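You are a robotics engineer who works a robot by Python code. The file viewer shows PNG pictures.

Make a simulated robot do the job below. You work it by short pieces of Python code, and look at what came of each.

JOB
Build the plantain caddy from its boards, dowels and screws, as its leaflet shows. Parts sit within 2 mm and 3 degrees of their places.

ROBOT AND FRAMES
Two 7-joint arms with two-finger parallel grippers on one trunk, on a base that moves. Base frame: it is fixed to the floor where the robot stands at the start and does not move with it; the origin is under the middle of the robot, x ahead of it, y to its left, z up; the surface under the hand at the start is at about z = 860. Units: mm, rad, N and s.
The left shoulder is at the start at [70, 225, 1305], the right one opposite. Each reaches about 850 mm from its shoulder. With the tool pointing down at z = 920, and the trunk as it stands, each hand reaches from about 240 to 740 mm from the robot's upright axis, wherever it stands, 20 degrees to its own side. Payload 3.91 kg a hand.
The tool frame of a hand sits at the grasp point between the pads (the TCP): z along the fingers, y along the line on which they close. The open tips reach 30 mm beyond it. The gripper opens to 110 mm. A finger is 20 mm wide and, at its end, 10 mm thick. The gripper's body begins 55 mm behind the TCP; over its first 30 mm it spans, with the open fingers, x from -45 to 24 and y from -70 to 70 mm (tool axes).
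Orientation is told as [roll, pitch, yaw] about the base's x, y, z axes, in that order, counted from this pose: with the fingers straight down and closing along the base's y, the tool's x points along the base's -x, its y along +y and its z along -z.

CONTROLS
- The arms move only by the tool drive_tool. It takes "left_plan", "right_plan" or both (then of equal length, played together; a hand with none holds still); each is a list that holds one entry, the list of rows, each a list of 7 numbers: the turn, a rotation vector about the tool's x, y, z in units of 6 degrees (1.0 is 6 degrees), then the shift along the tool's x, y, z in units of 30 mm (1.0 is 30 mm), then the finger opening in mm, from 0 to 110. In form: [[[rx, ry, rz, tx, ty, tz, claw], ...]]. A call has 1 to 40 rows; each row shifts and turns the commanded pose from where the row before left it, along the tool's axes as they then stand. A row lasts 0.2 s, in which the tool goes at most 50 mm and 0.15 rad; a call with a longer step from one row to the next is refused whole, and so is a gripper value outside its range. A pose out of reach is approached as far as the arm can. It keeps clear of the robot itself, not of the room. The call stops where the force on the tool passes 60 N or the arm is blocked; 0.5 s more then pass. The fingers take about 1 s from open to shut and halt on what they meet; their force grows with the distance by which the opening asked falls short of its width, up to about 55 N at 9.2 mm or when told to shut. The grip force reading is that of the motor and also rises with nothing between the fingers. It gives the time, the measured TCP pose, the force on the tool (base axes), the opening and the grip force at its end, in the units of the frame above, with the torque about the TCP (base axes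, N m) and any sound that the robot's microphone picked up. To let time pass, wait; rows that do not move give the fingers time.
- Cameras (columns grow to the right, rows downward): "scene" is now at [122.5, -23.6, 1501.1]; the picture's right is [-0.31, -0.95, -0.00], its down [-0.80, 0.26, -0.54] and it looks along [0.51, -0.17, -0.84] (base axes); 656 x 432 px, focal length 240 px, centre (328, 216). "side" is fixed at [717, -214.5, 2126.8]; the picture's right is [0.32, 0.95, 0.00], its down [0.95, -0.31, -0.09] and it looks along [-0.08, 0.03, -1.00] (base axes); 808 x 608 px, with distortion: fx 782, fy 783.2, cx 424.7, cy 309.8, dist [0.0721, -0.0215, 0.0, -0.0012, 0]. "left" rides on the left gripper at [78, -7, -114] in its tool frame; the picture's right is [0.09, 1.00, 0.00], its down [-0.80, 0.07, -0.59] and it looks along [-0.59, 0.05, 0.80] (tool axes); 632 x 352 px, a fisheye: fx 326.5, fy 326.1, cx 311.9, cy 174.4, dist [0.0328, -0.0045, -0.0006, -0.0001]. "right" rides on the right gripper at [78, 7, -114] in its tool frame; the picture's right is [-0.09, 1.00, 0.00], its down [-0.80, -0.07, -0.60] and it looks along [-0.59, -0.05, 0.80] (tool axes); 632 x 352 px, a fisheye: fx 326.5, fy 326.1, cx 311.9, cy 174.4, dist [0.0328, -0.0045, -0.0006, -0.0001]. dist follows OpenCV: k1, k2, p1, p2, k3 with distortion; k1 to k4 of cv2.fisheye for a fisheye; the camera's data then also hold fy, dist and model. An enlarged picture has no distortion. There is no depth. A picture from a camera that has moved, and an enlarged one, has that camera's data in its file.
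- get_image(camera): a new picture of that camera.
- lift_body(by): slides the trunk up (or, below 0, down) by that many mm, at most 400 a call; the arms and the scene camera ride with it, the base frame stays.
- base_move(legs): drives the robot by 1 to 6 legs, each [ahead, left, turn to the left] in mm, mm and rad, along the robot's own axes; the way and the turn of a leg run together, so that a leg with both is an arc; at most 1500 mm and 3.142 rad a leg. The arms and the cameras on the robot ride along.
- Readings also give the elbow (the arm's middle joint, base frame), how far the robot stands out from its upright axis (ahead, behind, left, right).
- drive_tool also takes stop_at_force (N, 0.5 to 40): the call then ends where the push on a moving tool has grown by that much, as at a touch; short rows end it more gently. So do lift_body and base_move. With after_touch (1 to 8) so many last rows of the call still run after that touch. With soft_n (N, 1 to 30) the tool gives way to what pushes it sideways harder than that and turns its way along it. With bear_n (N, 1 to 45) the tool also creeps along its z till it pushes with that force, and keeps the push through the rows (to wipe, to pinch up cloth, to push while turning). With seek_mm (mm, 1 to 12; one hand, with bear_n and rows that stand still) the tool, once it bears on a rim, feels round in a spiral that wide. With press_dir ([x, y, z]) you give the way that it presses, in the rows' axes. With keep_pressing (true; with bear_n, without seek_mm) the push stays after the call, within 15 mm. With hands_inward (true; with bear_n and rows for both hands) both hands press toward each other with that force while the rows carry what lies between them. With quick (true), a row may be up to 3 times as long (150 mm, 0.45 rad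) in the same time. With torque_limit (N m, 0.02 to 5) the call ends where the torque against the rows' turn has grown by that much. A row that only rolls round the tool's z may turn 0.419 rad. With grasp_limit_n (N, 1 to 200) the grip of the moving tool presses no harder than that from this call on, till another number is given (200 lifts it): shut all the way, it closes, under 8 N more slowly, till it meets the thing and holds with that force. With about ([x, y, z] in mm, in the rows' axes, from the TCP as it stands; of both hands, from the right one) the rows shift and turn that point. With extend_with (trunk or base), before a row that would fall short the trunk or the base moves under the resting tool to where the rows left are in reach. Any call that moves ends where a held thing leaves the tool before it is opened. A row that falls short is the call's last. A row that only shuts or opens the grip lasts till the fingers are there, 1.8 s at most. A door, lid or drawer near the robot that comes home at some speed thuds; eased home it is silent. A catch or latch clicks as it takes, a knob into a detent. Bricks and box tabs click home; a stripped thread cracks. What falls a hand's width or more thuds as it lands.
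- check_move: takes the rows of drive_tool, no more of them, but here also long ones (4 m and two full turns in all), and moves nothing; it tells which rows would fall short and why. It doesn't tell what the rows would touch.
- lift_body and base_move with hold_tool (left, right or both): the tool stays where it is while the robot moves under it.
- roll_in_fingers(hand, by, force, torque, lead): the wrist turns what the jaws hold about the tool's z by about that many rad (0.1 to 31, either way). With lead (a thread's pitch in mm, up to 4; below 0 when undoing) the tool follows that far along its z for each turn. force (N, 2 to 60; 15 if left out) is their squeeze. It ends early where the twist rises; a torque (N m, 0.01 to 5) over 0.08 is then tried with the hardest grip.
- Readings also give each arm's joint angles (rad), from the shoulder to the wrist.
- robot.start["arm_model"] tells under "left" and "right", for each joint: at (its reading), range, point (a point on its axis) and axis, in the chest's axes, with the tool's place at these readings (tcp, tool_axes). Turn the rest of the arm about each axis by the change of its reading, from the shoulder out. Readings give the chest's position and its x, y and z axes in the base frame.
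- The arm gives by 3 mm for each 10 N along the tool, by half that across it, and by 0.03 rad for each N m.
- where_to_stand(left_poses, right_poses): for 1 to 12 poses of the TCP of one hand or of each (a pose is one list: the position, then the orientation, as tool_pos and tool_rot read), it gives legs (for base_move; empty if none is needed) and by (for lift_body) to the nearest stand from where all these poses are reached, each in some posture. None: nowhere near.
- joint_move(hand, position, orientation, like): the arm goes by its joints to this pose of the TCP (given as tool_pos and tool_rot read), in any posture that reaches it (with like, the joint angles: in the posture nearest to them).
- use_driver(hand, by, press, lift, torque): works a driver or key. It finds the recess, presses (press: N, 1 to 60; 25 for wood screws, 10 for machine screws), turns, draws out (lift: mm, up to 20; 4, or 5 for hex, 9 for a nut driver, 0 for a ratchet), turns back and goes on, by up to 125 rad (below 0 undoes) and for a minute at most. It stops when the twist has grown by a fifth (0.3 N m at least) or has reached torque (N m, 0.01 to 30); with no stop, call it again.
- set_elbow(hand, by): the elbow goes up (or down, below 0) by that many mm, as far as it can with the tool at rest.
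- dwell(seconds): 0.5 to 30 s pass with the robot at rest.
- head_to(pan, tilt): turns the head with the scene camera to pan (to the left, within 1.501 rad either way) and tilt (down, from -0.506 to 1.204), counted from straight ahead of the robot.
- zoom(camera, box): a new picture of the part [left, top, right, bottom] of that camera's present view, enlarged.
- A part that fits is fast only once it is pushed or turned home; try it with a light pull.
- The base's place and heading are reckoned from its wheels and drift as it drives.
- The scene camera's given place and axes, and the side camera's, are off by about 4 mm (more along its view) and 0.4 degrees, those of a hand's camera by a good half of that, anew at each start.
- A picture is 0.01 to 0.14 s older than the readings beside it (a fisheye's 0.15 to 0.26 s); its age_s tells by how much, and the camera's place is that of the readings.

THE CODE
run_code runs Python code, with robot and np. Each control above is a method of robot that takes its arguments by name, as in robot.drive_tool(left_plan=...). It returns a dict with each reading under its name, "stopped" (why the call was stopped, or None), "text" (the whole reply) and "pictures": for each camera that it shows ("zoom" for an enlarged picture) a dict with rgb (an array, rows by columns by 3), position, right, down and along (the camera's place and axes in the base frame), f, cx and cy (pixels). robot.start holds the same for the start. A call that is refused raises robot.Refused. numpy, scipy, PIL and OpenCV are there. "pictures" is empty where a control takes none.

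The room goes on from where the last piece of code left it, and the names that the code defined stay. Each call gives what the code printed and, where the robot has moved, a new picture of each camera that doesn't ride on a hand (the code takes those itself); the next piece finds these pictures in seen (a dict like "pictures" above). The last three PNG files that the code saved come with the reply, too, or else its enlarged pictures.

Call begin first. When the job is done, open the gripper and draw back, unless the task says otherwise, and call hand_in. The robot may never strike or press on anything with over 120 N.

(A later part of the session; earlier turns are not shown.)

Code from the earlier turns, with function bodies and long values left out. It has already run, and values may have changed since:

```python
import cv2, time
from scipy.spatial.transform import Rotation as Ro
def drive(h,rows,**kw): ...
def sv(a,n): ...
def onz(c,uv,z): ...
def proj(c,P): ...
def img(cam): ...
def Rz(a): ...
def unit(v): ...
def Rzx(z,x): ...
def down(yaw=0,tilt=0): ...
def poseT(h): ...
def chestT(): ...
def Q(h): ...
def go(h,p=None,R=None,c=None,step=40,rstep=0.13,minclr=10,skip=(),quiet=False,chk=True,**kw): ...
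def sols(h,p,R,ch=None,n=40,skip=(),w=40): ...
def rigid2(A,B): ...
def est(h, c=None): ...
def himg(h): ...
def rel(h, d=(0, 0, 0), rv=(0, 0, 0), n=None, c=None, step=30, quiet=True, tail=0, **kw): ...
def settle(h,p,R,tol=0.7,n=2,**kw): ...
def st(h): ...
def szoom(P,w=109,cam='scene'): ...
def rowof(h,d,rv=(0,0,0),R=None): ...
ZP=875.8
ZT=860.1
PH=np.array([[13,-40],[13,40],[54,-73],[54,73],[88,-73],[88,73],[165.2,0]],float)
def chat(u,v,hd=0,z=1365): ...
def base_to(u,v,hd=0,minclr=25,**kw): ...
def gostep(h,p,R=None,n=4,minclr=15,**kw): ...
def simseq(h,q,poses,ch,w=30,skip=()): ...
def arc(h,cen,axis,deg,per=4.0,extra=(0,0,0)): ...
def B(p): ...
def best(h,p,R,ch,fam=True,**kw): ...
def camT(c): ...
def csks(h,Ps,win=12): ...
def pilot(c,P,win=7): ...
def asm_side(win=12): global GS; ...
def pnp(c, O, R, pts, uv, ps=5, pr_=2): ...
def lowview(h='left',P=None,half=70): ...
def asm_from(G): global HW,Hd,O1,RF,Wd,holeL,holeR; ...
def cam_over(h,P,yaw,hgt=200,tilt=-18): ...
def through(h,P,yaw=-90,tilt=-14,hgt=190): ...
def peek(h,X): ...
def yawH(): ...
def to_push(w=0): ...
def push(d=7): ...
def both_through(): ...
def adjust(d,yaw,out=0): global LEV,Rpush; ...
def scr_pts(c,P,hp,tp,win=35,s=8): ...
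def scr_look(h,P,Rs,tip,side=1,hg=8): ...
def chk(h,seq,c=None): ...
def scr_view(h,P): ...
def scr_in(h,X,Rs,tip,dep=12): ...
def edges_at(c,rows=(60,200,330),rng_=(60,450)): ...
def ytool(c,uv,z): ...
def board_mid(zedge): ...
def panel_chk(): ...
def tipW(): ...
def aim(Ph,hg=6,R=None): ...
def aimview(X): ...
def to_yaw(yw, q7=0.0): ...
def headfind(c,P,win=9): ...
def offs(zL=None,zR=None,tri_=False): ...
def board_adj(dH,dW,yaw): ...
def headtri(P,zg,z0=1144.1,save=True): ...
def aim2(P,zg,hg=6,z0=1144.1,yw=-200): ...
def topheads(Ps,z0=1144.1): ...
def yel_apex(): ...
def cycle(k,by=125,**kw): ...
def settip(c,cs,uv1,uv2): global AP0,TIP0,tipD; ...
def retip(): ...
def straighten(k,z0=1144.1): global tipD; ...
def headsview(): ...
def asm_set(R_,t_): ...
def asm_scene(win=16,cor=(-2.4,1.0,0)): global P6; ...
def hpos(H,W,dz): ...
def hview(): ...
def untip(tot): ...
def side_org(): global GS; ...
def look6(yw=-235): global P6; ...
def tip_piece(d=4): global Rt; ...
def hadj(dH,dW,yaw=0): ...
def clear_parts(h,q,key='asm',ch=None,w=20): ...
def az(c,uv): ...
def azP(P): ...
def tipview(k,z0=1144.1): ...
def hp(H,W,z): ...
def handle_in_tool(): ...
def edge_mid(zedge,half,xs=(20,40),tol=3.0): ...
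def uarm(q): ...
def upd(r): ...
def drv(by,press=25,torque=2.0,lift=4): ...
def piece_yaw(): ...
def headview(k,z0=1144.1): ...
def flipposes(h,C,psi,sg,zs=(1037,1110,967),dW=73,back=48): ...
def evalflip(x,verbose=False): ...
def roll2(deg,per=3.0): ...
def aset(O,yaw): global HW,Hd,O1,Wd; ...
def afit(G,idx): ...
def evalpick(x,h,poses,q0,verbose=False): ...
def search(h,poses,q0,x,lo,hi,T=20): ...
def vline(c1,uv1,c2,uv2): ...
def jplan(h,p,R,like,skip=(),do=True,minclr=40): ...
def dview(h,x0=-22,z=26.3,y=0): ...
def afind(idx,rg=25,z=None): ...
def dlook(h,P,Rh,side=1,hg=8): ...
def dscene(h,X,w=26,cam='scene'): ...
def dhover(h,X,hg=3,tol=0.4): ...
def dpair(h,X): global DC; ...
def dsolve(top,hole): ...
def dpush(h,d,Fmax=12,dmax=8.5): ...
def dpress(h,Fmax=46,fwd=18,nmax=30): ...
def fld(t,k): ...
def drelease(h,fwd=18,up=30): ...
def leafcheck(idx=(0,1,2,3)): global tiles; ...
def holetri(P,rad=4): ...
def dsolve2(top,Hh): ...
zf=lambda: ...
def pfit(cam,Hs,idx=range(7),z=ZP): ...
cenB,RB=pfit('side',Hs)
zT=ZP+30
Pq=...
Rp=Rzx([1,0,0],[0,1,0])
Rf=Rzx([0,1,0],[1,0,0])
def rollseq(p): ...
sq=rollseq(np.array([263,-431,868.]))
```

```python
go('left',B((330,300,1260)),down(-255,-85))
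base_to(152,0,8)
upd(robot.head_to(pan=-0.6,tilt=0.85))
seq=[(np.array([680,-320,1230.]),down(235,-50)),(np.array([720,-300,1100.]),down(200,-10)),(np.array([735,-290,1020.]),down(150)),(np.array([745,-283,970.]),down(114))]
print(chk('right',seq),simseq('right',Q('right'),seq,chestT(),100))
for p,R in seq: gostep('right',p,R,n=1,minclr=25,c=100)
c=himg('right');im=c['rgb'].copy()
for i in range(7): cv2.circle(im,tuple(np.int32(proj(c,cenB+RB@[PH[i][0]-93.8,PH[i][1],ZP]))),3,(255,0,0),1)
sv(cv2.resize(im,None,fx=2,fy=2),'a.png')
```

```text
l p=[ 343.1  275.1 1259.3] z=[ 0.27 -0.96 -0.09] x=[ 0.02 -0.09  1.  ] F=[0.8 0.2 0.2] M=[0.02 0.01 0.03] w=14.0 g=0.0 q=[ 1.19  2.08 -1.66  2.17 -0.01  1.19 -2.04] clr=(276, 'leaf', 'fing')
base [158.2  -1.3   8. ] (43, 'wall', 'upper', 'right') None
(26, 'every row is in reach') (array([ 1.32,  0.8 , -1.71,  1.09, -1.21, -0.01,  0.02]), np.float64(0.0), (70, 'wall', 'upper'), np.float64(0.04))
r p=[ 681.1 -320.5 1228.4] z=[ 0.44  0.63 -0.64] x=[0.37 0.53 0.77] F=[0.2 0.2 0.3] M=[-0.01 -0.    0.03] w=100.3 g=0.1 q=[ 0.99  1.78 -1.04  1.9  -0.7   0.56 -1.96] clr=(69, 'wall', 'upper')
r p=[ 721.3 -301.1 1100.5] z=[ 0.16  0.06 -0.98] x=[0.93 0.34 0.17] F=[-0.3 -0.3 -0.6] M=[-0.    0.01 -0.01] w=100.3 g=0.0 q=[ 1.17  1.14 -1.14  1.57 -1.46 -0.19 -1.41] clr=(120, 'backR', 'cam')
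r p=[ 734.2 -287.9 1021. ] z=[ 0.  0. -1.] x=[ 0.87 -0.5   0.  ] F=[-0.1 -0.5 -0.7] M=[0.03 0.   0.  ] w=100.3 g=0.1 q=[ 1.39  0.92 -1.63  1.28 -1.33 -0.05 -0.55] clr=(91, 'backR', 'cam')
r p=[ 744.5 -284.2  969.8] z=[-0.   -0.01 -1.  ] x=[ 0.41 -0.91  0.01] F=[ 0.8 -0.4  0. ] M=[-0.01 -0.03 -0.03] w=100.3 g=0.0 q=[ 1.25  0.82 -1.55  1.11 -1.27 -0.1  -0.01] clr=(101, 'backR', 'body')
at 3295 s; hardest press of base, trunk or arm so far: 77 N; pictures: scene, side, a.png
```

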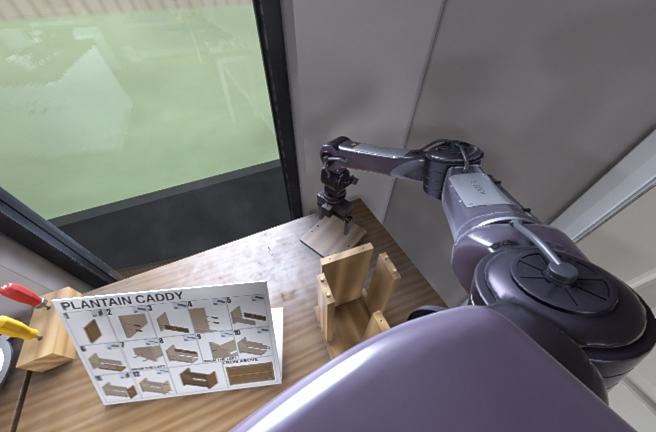

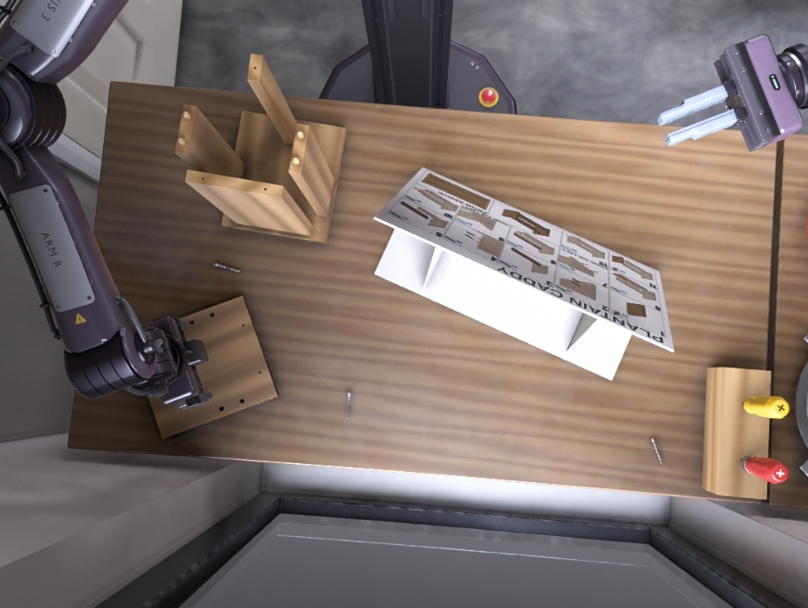

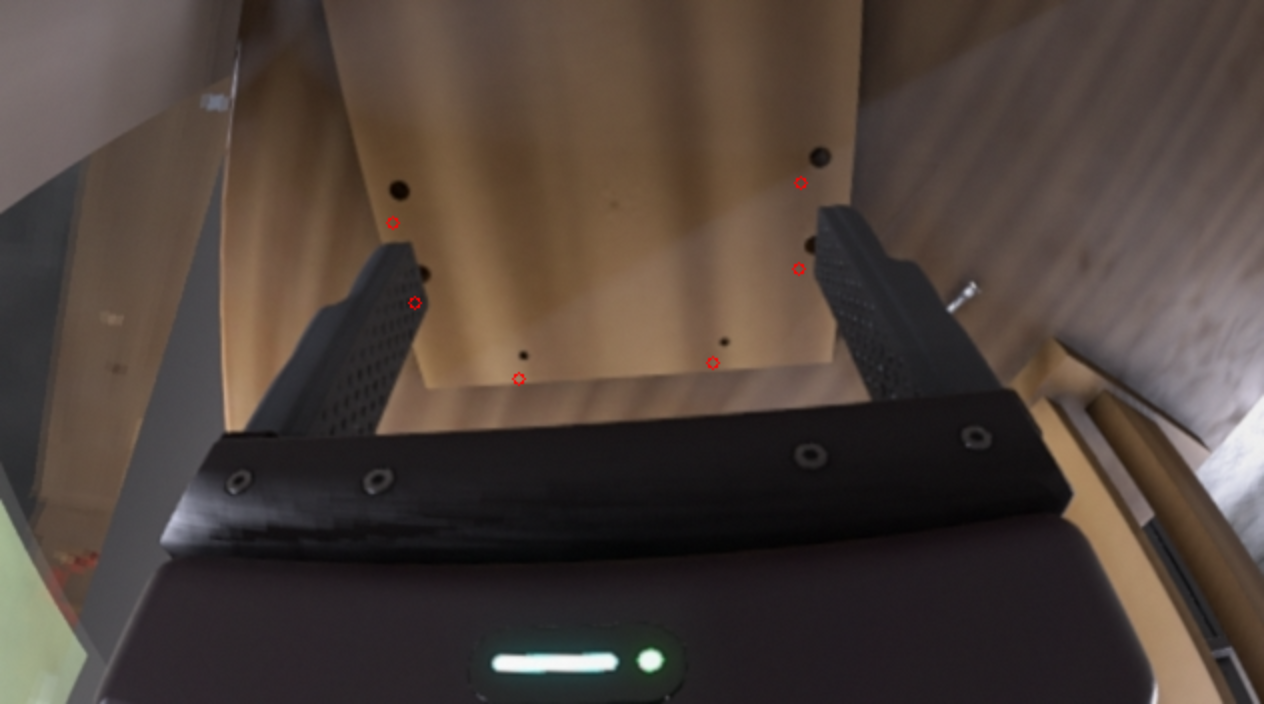

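```python
G=onz(c,np.array([(820,157),(399,190),(724,342),(523,355)])/2,ZP);print(G)
def pfit2(G,idx):
    b=None
    for sg in(1,-1):
        A=PH[list(idx)][:,:2]*[1,sg];R_,t_=rigid2(A,G);e=np.abs((A@R_[:2,:2].T+t_[:2])-G[:,:2]).max()
        if b is None or e<b[0]: b=(e,sg,R_,t_)
    e,sg,R_,t_=b;cen=R_@[93.8,0,0]+t_;a=np.rad2deg(np.arctan2(R_[1,0],R_[0,0]));print('centre',cen,'H dir',round(a,2),'err',round(e,2));return cen,a
cenB,aB=pfit2(G,[4,5,0,1])
go('right',cenB+[0,0,zT+8],down(aB+180),quiet=True);settle('right',cenB+[0,0,zT+6],down(aB+180))
r=rel('right',[0,0,-12],n=8,stop_at_force=3);print(st('right'))
drive('right',[rowof('right',(0,0,0))]*6,bear_n=9);print(st('right'))
p,R=poseT('right');rows=arc('right',p,[0,0,1],-90-aB,per=1.2,extra=[-12,-112,0])
r=drive('right',rows+[[0,0,0,0,0,0,100.]]*2,bear_n=9);print(st('right'))
sv(cv2.resize(img('right')['rgb'],None,fx=2,fy=2),'a.png')
```

```text
[[ 680.45 -311.81  875.8 ]
 [ 814.78 -254.07  875.8 ]
 [ 681.31 -229.59  875.8 ]
 [ 755.03 -198.09  875.8 ]]
centre [ 749.94 -288.19    0.  ] H dir -66.81 err 0.21
r p=[ 751.1 -288.2  905.7] z=[ 0.  0. -1.] x=[ 0.4  -0.92  0.  ] F=[ 0.  -1.5  0. ] M=[-0.01 -0.02  0.01] w=100.3 g=0.1 q=[ 1.15  0.71 -1.58  0.9  -1.14 -0.07 -0.1 ] clr=(70, 'asm', 'fore') STOP stopped in row 6 (right hand): the force
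r p=[ 751.1 -288.2  905.6] z=[ 0.  0. -1.] x=[ 0.4  -0.92 -0.  ] F=[-1.3 -0.8  8.4] M=[0.03 0.   0.04] w=100.0 g=0.0 q=[ 1.15  0.7  -1.58  0.89 -1.14 -0.07 -0.1 ] clr=(69, 'asm', 'fore')
r p=[ 739.1 -397.1  904.9] z=[ 0.  0. -1.] x=[ 0.01 -1.   -0.  ] F=[0.3 4.9 9.1] M=[ 0.06  0.05 -0.01] w=100.0 g=0.0 q=[ 1.09  0.83 -1.5   0.74 -1.14  0.    0.03] clr=(96, 'asm', 'fore')
at 3305 s; hardest press of base, trunk or arm so far: 77 N; pictures: scene, side, a.png
```

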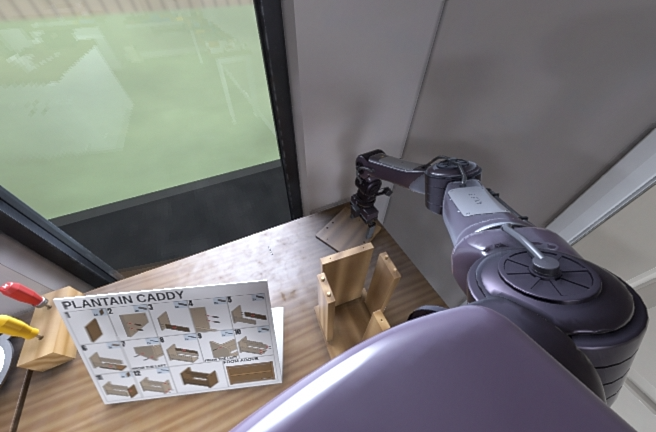

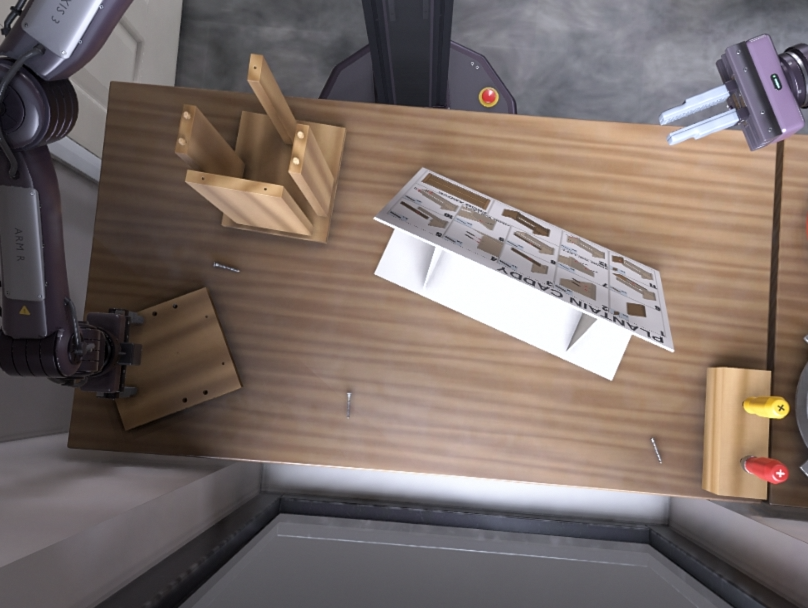

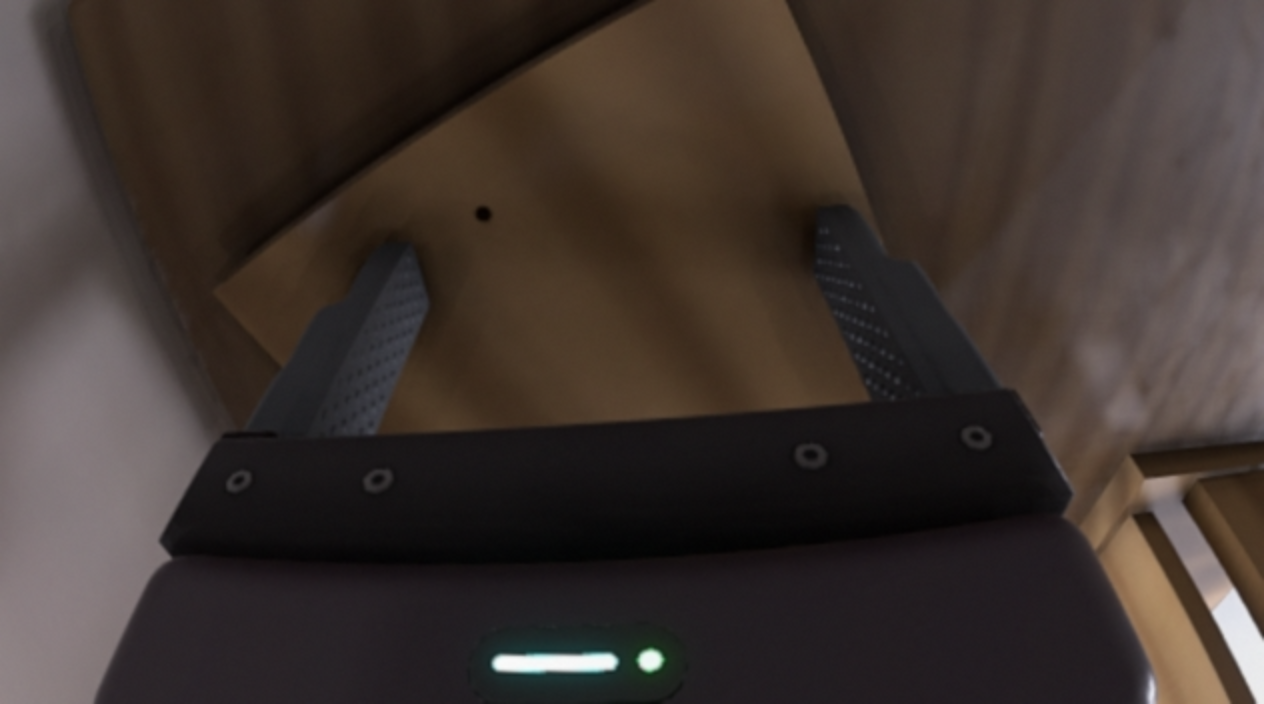

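```python
rel('right',[0,-1,6],n=2,tail=1);rel('right',[0,0,50],n=2)
seq=[(np.array([780,-320,975.]),down(55)),(np.array([825,-305,960.]),down(25))]
print(chk('right',seq),simseq('right',Q('right'),seq,chestT(),100))
for p,R in seq: gostep('right',p,R,n=1,minclr=15)
c=himg('right');sv(cv2.resize(c['rgb'],None,fx=2,fy=2),'a.png')
```

```text
(10, 'every row is in reach') (array([ 1.34,  0.32, -2.27,  0.28, -1.05,  0.64,  1.48]), np.float64(0.0), (36, 'backR', 'wrist'), np.float64(0.16))
r p=[ 779.9 -320.3  974.1] z=[ 0. -0. -1.] x=[-0.58 -0.81  0.  ] F=[-0.7  0.3  0.8] M=[-0.02  0.01  0.02] w=100.0 g=0.0 q=[ 1.19  0.72 -1.34  0.78 -1.34 -0.18  0.76] clr=(71, 'backR', 'body')
r p=[ 827.1 -303.3  960.9] z=[ 0.02 -0.   -1.  ] x=[-0.91 -0.42 -0.01] F=[ 1.  -0.   1.4] M=[ 0.02 -0.05  0.  ] w=100.0 g=0.0 q=[ 1.29  0.35 -1.07  0.02 -1.27 -0.39  0.81] clr=(41, 'backR', 'wrist')
at 3310 s; hardest press of base, trunk or arm so far: 77 N; pictures: scene, side, a.png
```

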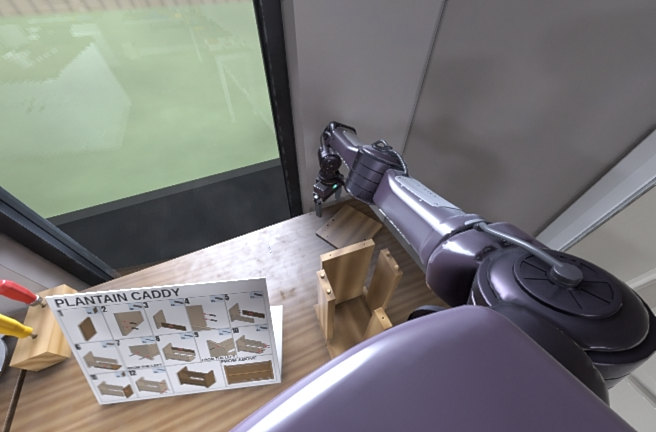

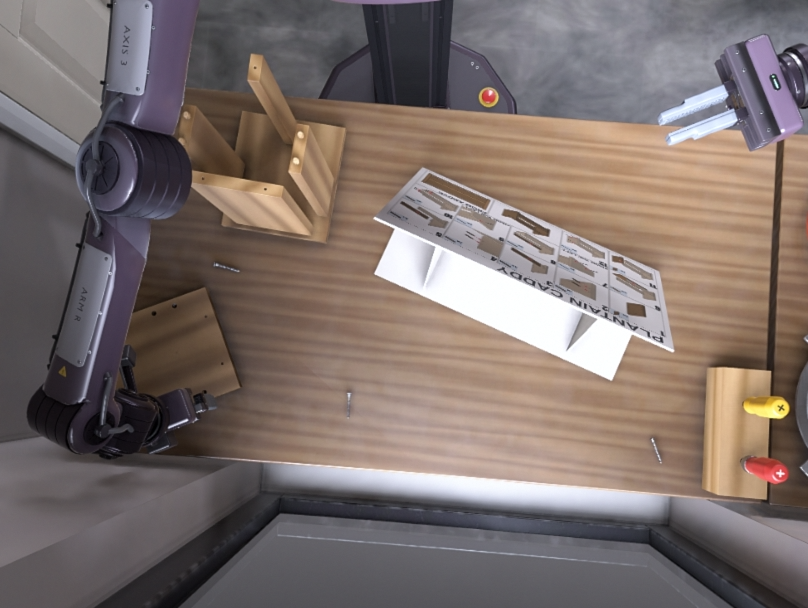

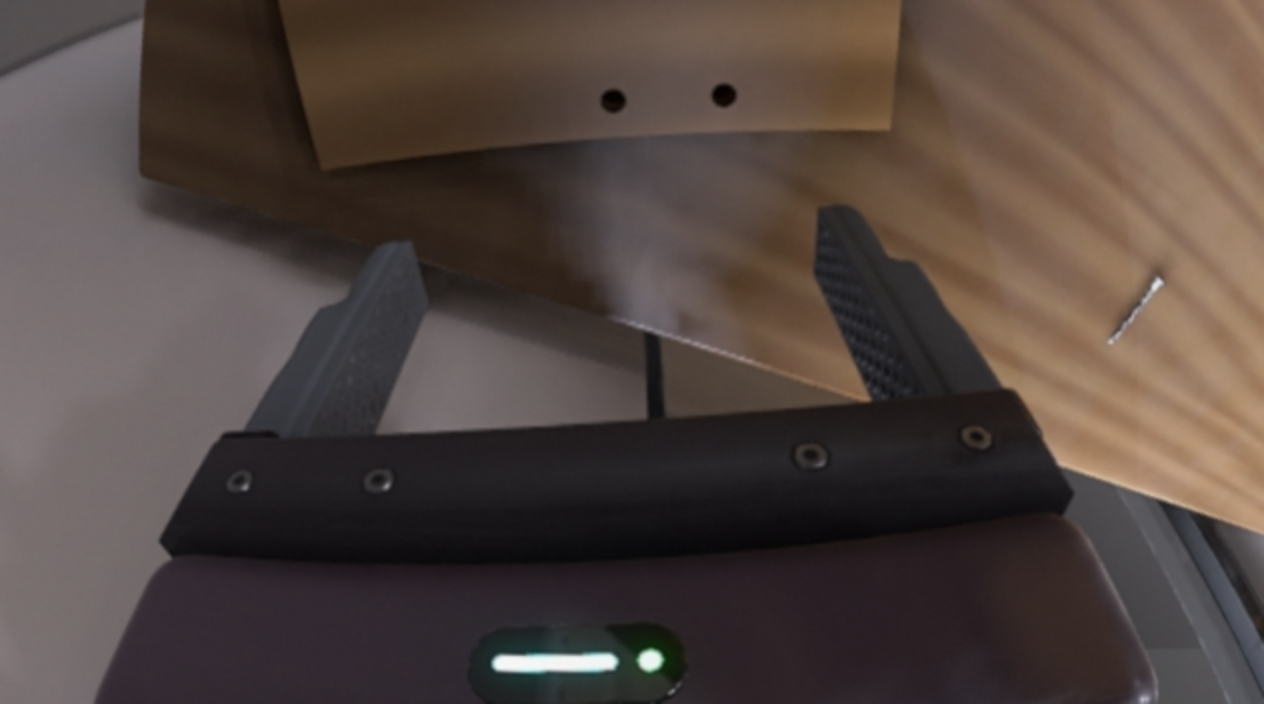

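```python
E=onz(c,np.array([(322,168),(891,129)])/2,ZP);print(E,np.linalg.norm(E[0]-E[1]))
em=E.mean(0);ed=unit(E[1]-E[0]);nrm=np.array([ed[1],-ed[0],0]);aN=np.rad2deg(np.arctan2(nrm[1],nrm[0]));print(em,nrm,aN,'centre',em-85.3*nrm)
Rt=down(aN,9);ptip=np.array([10,0,30.])
pA=np.r_[(em+9*nrm)[:2],ZT+4]-Rt@ptip
print(chk('right',[(pA+[0,0,40],Rt),(pA,Rt)]),simseq('right',Q('right'),[(pA+[0,0,40],Rt),(pA,Rt)],chestT(),100,('table',)))
go('right',pA+[0,0,35],Rt);settle('right',pA+[0,0,30],Rt)
pe,Re=est('right');print(pe+Re@ptip)
r=rel('right',pA-pe,n=8,stop_at_force=4);print(st('right'))
sv(cv2.resize(img('right')['rgb'],None,fx=2,fy=2),'a.png')
```

```text
[[ 856.2  -400.31  875.8 ]
 [ 778.81 -226.92  875.8 ]] 189.879563270023
[ 817.51 -313.62  875.8 ] [0.91 0.41 0.  ] 24.054436363702887 centre [ 739.61 -348.38  875.8 ]
(3, 'every row is in reach') (array([ 1.18,  0.4 , -1.67,  0.21, -1.01,  0.22,  1.18]), np.float64(0.027), (38, 'backR', 'blk'), np.float64(0.02))
r p=[ 828.6 -307.9  930. ] z=[ 0.14  0.07 -0.99] x=[-0.9  -0.41 -0.16] F=[ 1.  -0.1  0.5] M=[-0.03  0.01 -0.02] w=100.0 g=0.1 q=[ 1.13  0.61 -1.21  0.55 -1.16 -0.19  1.09] clr=(51, 'backR', 'blk')
[ 826.39 -311.12  892.79]
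r p=[ 829.7 -307.6  896.4] z=[ 0.14  0.06 -0.99] x=[-0.9  -0.4  -0.16] F=[-0.1  1.4 -0.1] M=[-0.02 -0.01  0.03] w=100.0 g=0.1 q=[ 1.16  0.38 -1.52  0.14 -1.04  0.12  1.06] clr=(45, 'asm', 'upper')
at 3316 s; hardest press of base, trunk or arm so far: 77 N; pictures: scene, side, a.png
```

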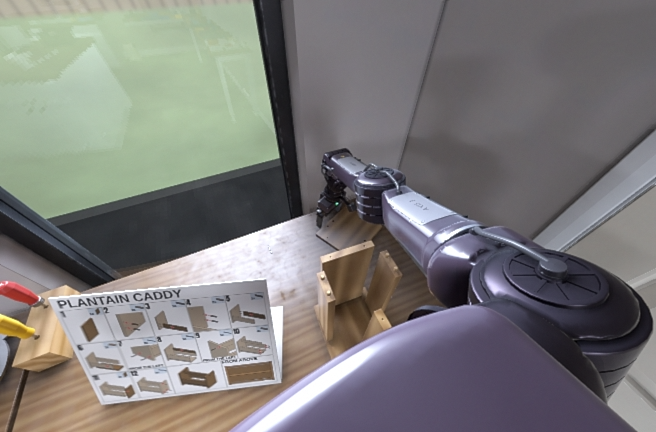

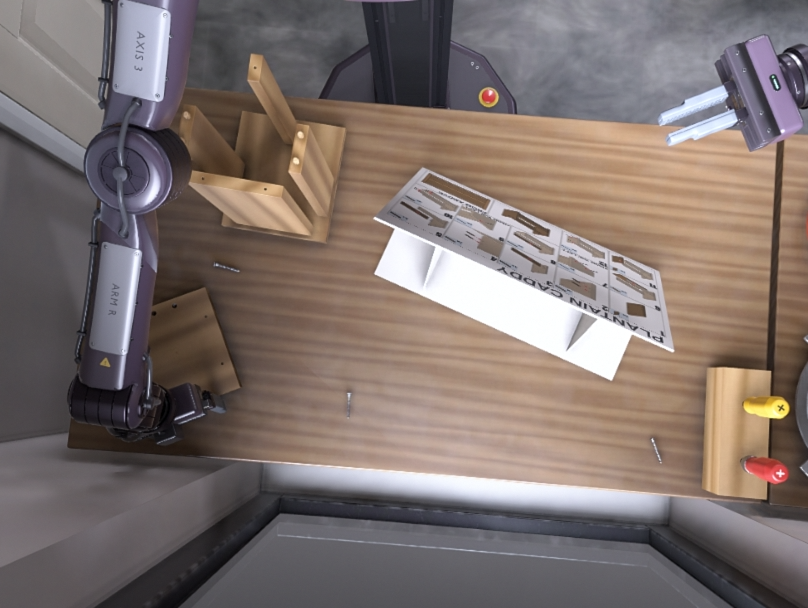

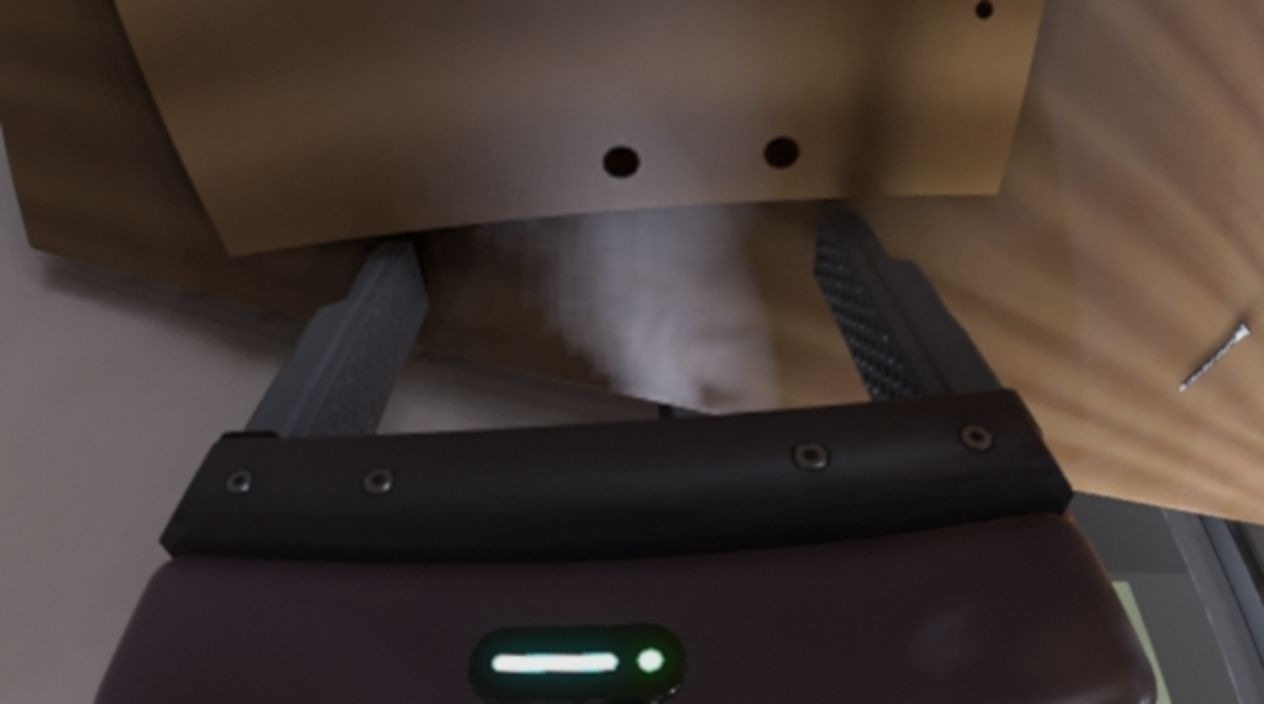

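```python
c0=camT(img('side'));print('s1',onz(c0,[(214,265),(239,270)],ZT+3)+[-1,-12.6,0])
cen=em-85.3*nrm
r=rel('right',-nrm*90,step=8,tail=2);print(st('right'));cen=cen-nrm*82
tc=cen+250*np.array([-nrm[1],nrm[0],0]);print(cen,tc)
r=drive('right',arc('right',tc,[0,0,1],-aN/2,per=1.2)+[[0,0,0,0,0,0,100.]]*2);print(st('right'))
sv(cv2.resize(img('right')['rgb'],None,fx=2,fy=2),'a.png')
```

```text
s1 [[ 585.96 -289.95  863.1 ]
 [ 591.13 -249.18  863.1 ]]
r p=[ 746.8 -345.1  896.5] z=[ 0.14  0.07 -0.99] x=[-0.9  -0.4  -0.16] F=[1.7 1.1 1.4] M=[ 0.03 -0.03 -0.02] w=100.0 g=0.1 q=[ 0.87  0.91 -1.17  1.03 -1.05 -0.2   1.24] clr=(80, 'asm', 'fore')
[ 664.74 -381.81  875.8 ] [ 562.83 -153.52  875.8 ]
r p=[ 701.4 -379.6  897.5] z=[ 0.15  0.03 -0.99] x=[-0.97 -0.2  -0.16] F=[ 1.3 -0.3  0.6] M=[-0.02 -0.08  0.06] w=100.1 g=0.1 q=[ 0.73  1.07 -1.1   1.22 -0.99 -0.23  1.46] clr=(90, 'table', 'body')
at 3322 s; hardest press of base, trunk or arm so far: 77 N; pictures: scene, side, a.png
```

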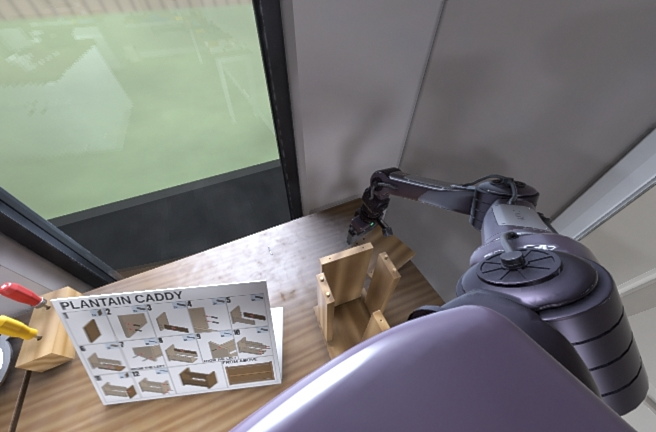

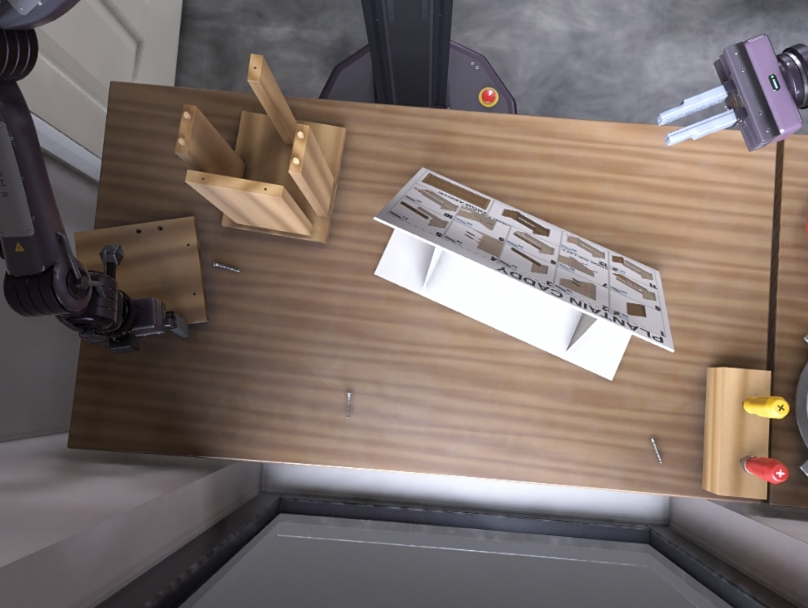

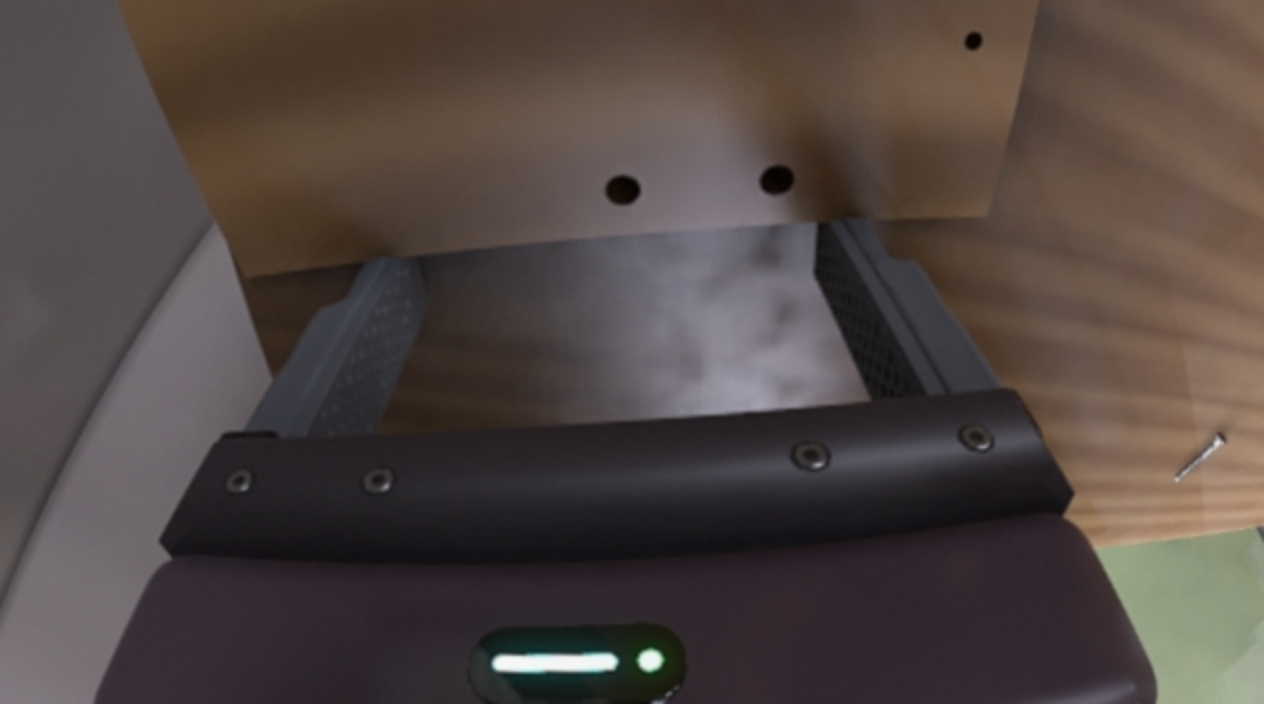

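```python
r=drive('right',arc('right',tc,[0,0,1],-aN/2,per=1.2)+[[0,0,0,0,0,0,100.]]*2);print(st('right'))
p,R=poseT('right');print(simseq('right',Q('right'),[(np.r_[480,p[1:]],R),(np.r_[418,p[1:]],R)],chestT(),100,('table',)))
for u in(590,530,485):
    go('right',np.r_[u,p[1]-0.0,p[2]],R,step=9,minclr=30)
cs=szoom([330,-400,870],200,'side');sv(cs['rgb'],'a.png')
```

```text
r p=[ 652.3 -401.9  896.5] z=[ 0.16 -0.   -0.99] x=[-0.99 -0.   -0.16] F=[1.1 0.1 0.8] M=[ 0.01 -0.03  0.01] w=100.0 g=0.0 q=[ 0.58  1.22 -1.06  1.42 -0.92 -0.25  1.72] clr=(88, 'table', 'body')
(array([ 0.14,  1.72, -1.34,  2.04, -0.23, -0.33,  1.81]), np.float64(0.0), (45, 'asm', 'body'), np.float64(0.47))
r p=[ 590.2 -400.6  898.8] z=[ 0.16 -0.   -0.99] x=[-0.99  0.   -0.16] F=[ 1.7 -0.4  1.8] M=[-0.01 -0.01  0.01] w=100.0 g=0.0 q=[ 0.43  1.39 -1.09  1.65 -0.78 -0.25  1.81] clr=(60, 'asm', 'body')
r p=[ 531.1 -403.8  896.8] z=[ 0.15 -0.   -0.99] x=[-0.99  0.   -0.15] F=[0.7 0.1 2. ] M=[ 0.05 -0.03 -0.02] w=100.0 g=0.1 q=[ 0.32  1.53 -1.15  1.82 -0.61 -0.26  1.85] clr=(46, 'asm', 'body')
r p=[ 485.3 -402.3  894.6] z=[ 0.15 -0.   -0.99] x=[-0.99  0.   -0.15] F=[ 2.4 -0.3  1. ] M=[ 0.   -0.03 -0.02] w=100.0 g=0.1 q=[ 0.24  1.62 -1.22  1.92 -0.46 -0.29  1.86] clr=(49, 'asm', 'body')
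at 3330 s; hardest press of base, trunk or arm so far: 77 N; pictures: scene, side, a.png
```

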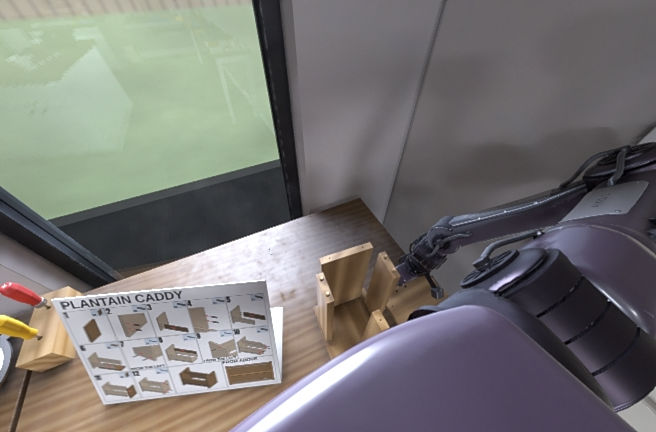

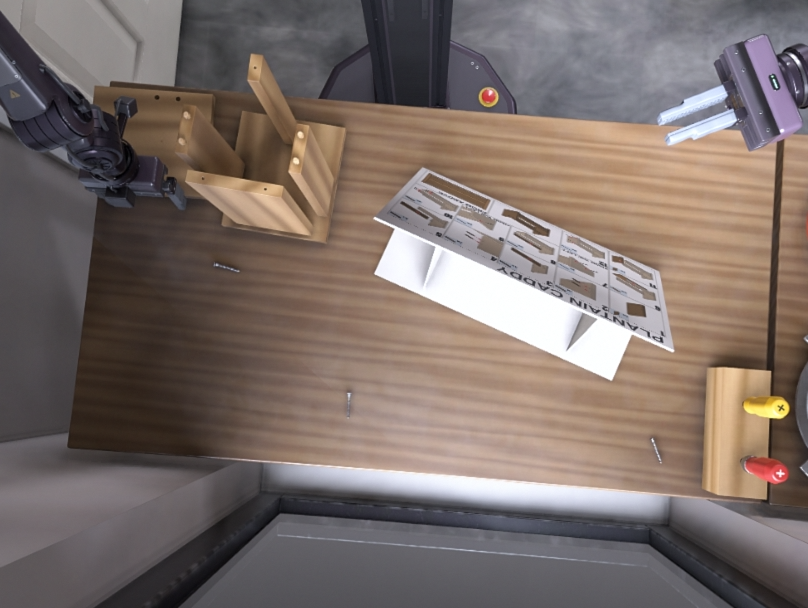

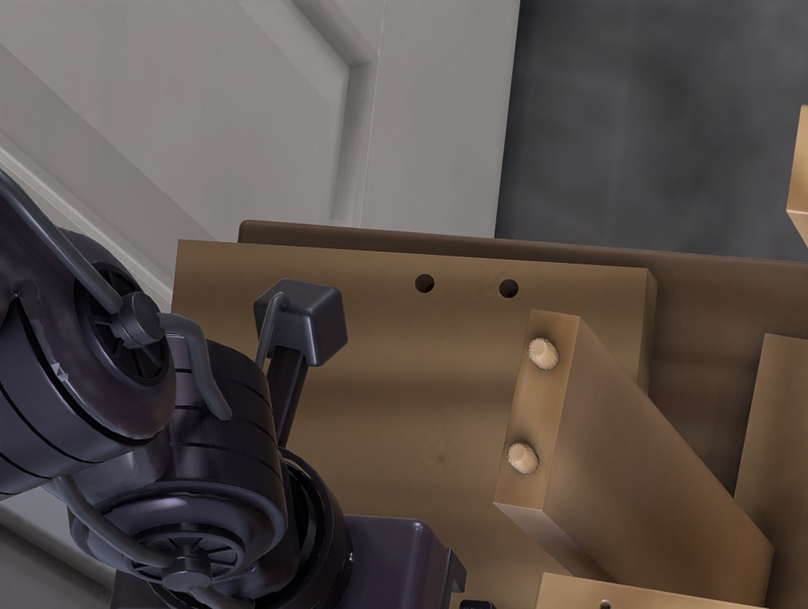

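```python
Te=onz(cs,[(250,220),(660,251)],ZT);Pe=onz(cs,[(179,240),(647,268)],ZP);print(Te,Pe)
gap=Pe[:,0].mean()-Te[:,0].mean();print(gap)
p,R=poseT('right');go('right',p-[gap+60,0,0],R,step=6,minclr=30)
cs=szoom([290,-400,870],200,'side');sv(cs['rgb'],'a.png')
```

```text
[[ 296.11 -468.98  860.1 ]
 [ 297.06 -300.88  860.1 ]] [[ 311.97 -489.87  875.8 ]
 [ 309.99 -300.76  875.8 ]]
14.394735730327852
r p=[ 410.  -401.6  895. ] z=[ 0.15  0.   -0.99] x=[-0.99 -0.01 -0.15] F=[ 2.1 -0.2  1.7] M=[-0.04 -0.07  0.05] w=100.0 g=0.0 q=[ 0.12  1.73 -1.36  2.05 -0.17 -0.33  1.79] clr=(57, 'asm', 'body')
at 3333 s; hardest press of base, trunk or arm so far: 77 N; pictures: scene, side, a.png
```

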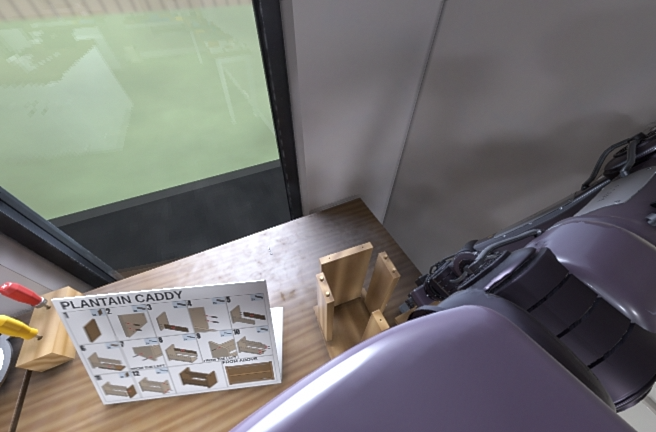

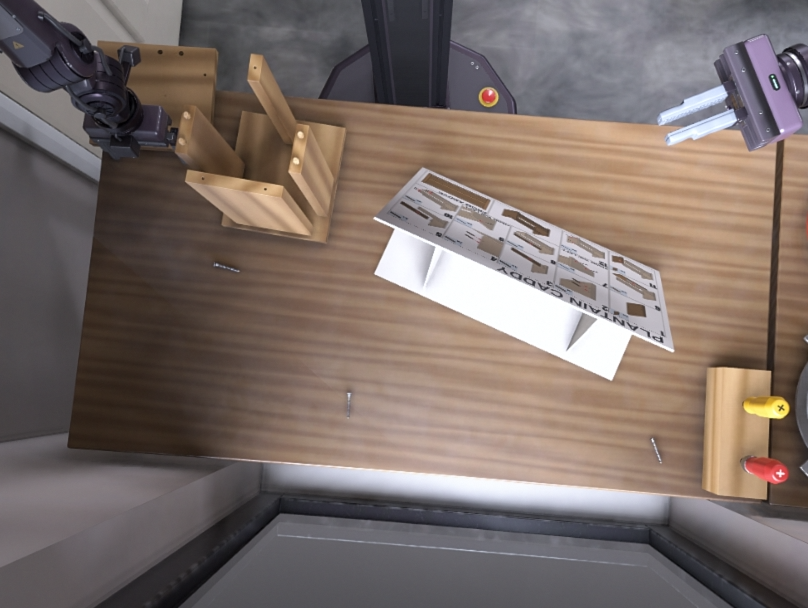

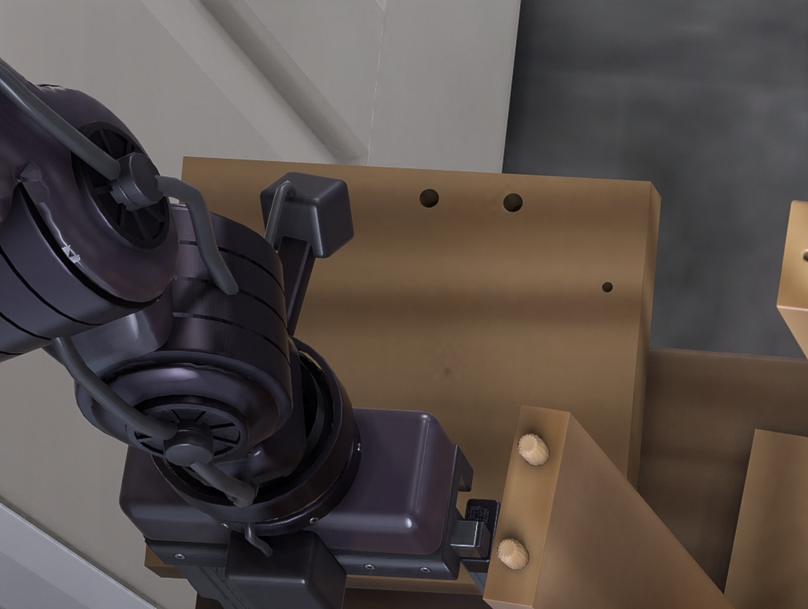

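```python
rel('right',[12,0,3],n=2);rel('right',[0,-5,110],n=4,tail=1);print(st('right'))
base_to(-165,-10,5)
print(st('right'))
upd(robot.head_to(pan=-0.7,tilt=0.95))
for b in[(-165,-10,5,1385),(-165,-10,5,1330),(-170,-30,-15,1350)]:
    ch=chat(*b);s2=[(np.array([130,-440,960.]),down(0,50)),(np.array([160,-435,920.]),Rzx([1,0,-0.2],[0,1,-1]))]+sq[:7]
    if b[2]==5: print(b,simseq('right',Q('right'),s2,ch,40,('table',)))
    print(b,[(round(m,2),q) for m,q,c in sols('right',*sq[1],ch,n=14,skip=('table',)) if q[6]>0][:2])
sv(szoom([300,-400,870],150)['rgb'],'a.png')
```

```text
r p=[ 420.4 -407.7 1007.7] z=[ 0.15  0.   -0.99] x=[-0.99 -0.01 -0.15] F=[0.4 0.4 0.5] M=[-0.01 -0.02 -0.01] w=100.0 g=0.0 q=[ 0.26  2.1  -1.31  2.32 -0.34 -0.2   1.9 ] clr=(60, 'asm', 'body')
base [-166.1  -10.4    4.5] (60, 'asm', 'body', 'right') None
r p=[  72.2 -428.2 1009. ] z=[ 0.16 -0.01 -0.99] x=[-0.99  0.05 -0.16] F=[-0.6 -0.5  1.4] M=[ 0.01 -0.02 -0.02] w=100.0 g=0.0 q=[ 0.26  2.1  -1.31  2.32 -0.34 -0.2   1.9 ] clr=(85, 'wall', 'upper')
(-165, -10, 5, 1385) (array([-1.01,  0.89,  0.18,  2.02,  0.65,  0.13, -0.69]), np.float64(0.0), (53, 'wall', 'upper'), np.float64(0.04))
(-165, -10, 5, 1385) [(np.float64(0.62), array([-0.4 ,  0.49, -0.16,  1.09,  0.56,  0.73,  2.38])), (np.float64(0.61), array([-0.37,  0.21,  0.45,  1.13, -0.37,  0.76,  1.66]))]
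(-165, -10, 5, 1330) (array([-0.8 ,  0.29,  0.6 ,  2.19, -0.16,  0.11, -0.97]), np.float64(0.0), (53, 'wall', 'upper'), np.float64(0.03))
(-165, -10, 5, 1330) [(np.float64(0.57), array([-0.58,  0.4 ,  0.17,  1.42,  0.18,  0.64,  2.11])), (np.float64(0.56), array([-0.49,  0.16,  0.51,  1.4 , -0.37,  0.62,  1.73]))]
(-170, -30, -15, 1350) [(np.float64(0.83), array([-0.11,  0.52, -0.47,  1.22,  0.34,  0.56,  2.18])), (np.float64(0.74), array([-0.18,  0.34, -0.11,  1.23, -0.1 ,  0.58,  1.83]))]
at 3340 s; hardest press of base, trunk or arm so far: 77 N; pictures: scene, side, a.png
```

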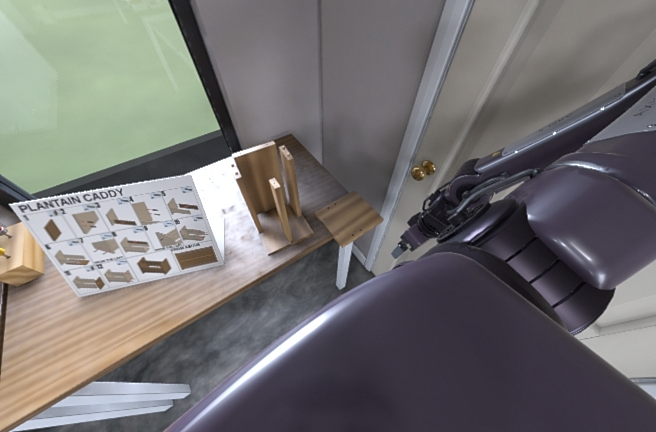

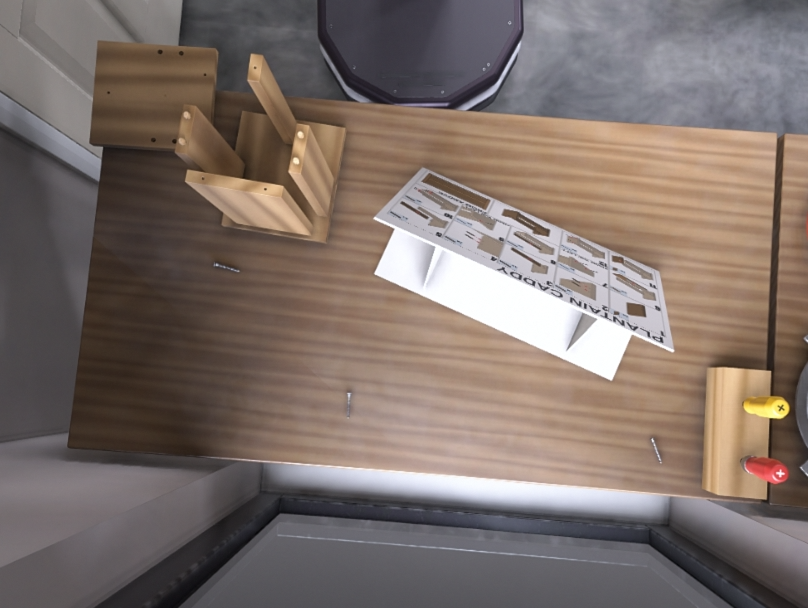

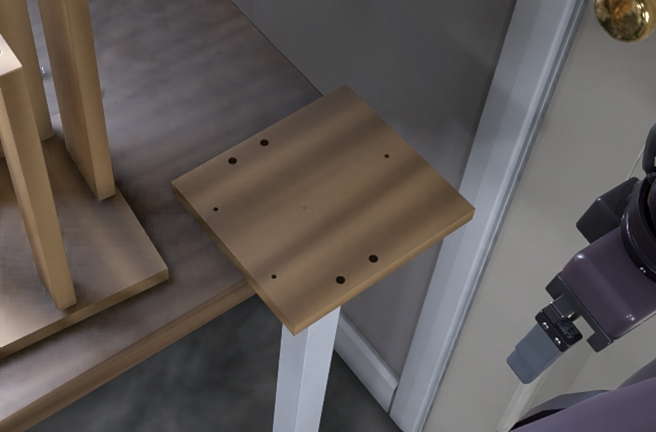

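```python
c=szoom([300,-400,870],150);G=onz(c,[(273,277),(215,209),(340,280),(232,161),(373,259),(264,143),(387,156)],ZP);cenB,aB=pfit2(G,range(7))
gostep('right',[120,-430,980],down(0,45),n=2,minclr=30,c=40)
gostep('right',[150,-400,950],Rzx([1,0.1,-0.2],[0,1,-1]),n=2,minclr=30)
gostep('right',[150,-350,950],Rzx([1,0.25,0],[0,1,0]),n=1,minclr=30)
base_to(-165,-25,-12)
print(st('right'))
upd(robot.head_to(pan=-0.45,tilt=0.95))
c=szoom([300,-400,870],150);sv(c['rgb'],'a.png');print(np.round(proj(c,G)))
```

```text
centre [ 316.72 -405.96    0.  ] H dir -89.88 err 0.42
r p=[ 119.2 -431.   978.7] z=[ 0.7  -0.01 -0.71] x=[-0.71 -0.   -0.7 ] F=[-0.   1.1  0.4] M=[ 0.02 -0.    0.03] w=39.6 g=0.1 q=[ 0.25  1.81 -1.81  2.14  0.8  -0.26  1.35] clr=(59, 'wall', 'upper')
r p=[ 149.1 -399.5  952. ] z=[ 0.98  0.1  -0.2 ] x=[-0.21  0.7  -0.68] F=[ 0.3 -0.3  0.1] M=[ 0.04 -0.02  0.05] w=39.6 g=0.1 q=[-0.21  1.24 -1.45  1.61  1.46  0.02  2.  ] clr=(76, 'wall', 'upper')
r p=[ 149.7 -349.4  948.5] z=[ 0.97  0.25 -0.  ] x=[-0.25  0.97 -0.01] F=[ 0.2  0.6 -0.2] M=[-0.04 -0.01  0.01] w=39.6 g=0.0 q=[-0.57  0.99 -0.88  1.5   1.31  0.46  2.67] clr=(107, 'wall', 'upper')
base [-163.1  -22.   -11.6] (102, 'wall', 'upper', 'right') None
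r p=[  43.6 -439.9  949.1] z=[ 1.   -0.03 -0.  ] x=[ 0.03  1.   -0.01] F=[-0.5  0.7  0.4] M=[-0.01 -0.01  0.03] w=39.6 g=0.0 q=[-0.56  0.99 -0.88  1.5   1.31  0.46  2.67] clr=(106, 'wall', 'upper')
[[272. 280.]
 [213. 212.]
 [340. 281.]
 [230. 162.]
 [373. 259.]
 [263. 143.]
 [387. 153.]]
at 3349 s; hardest press of base, trunk or arm so far: 77 N; pictures: scene, side, a.png
```

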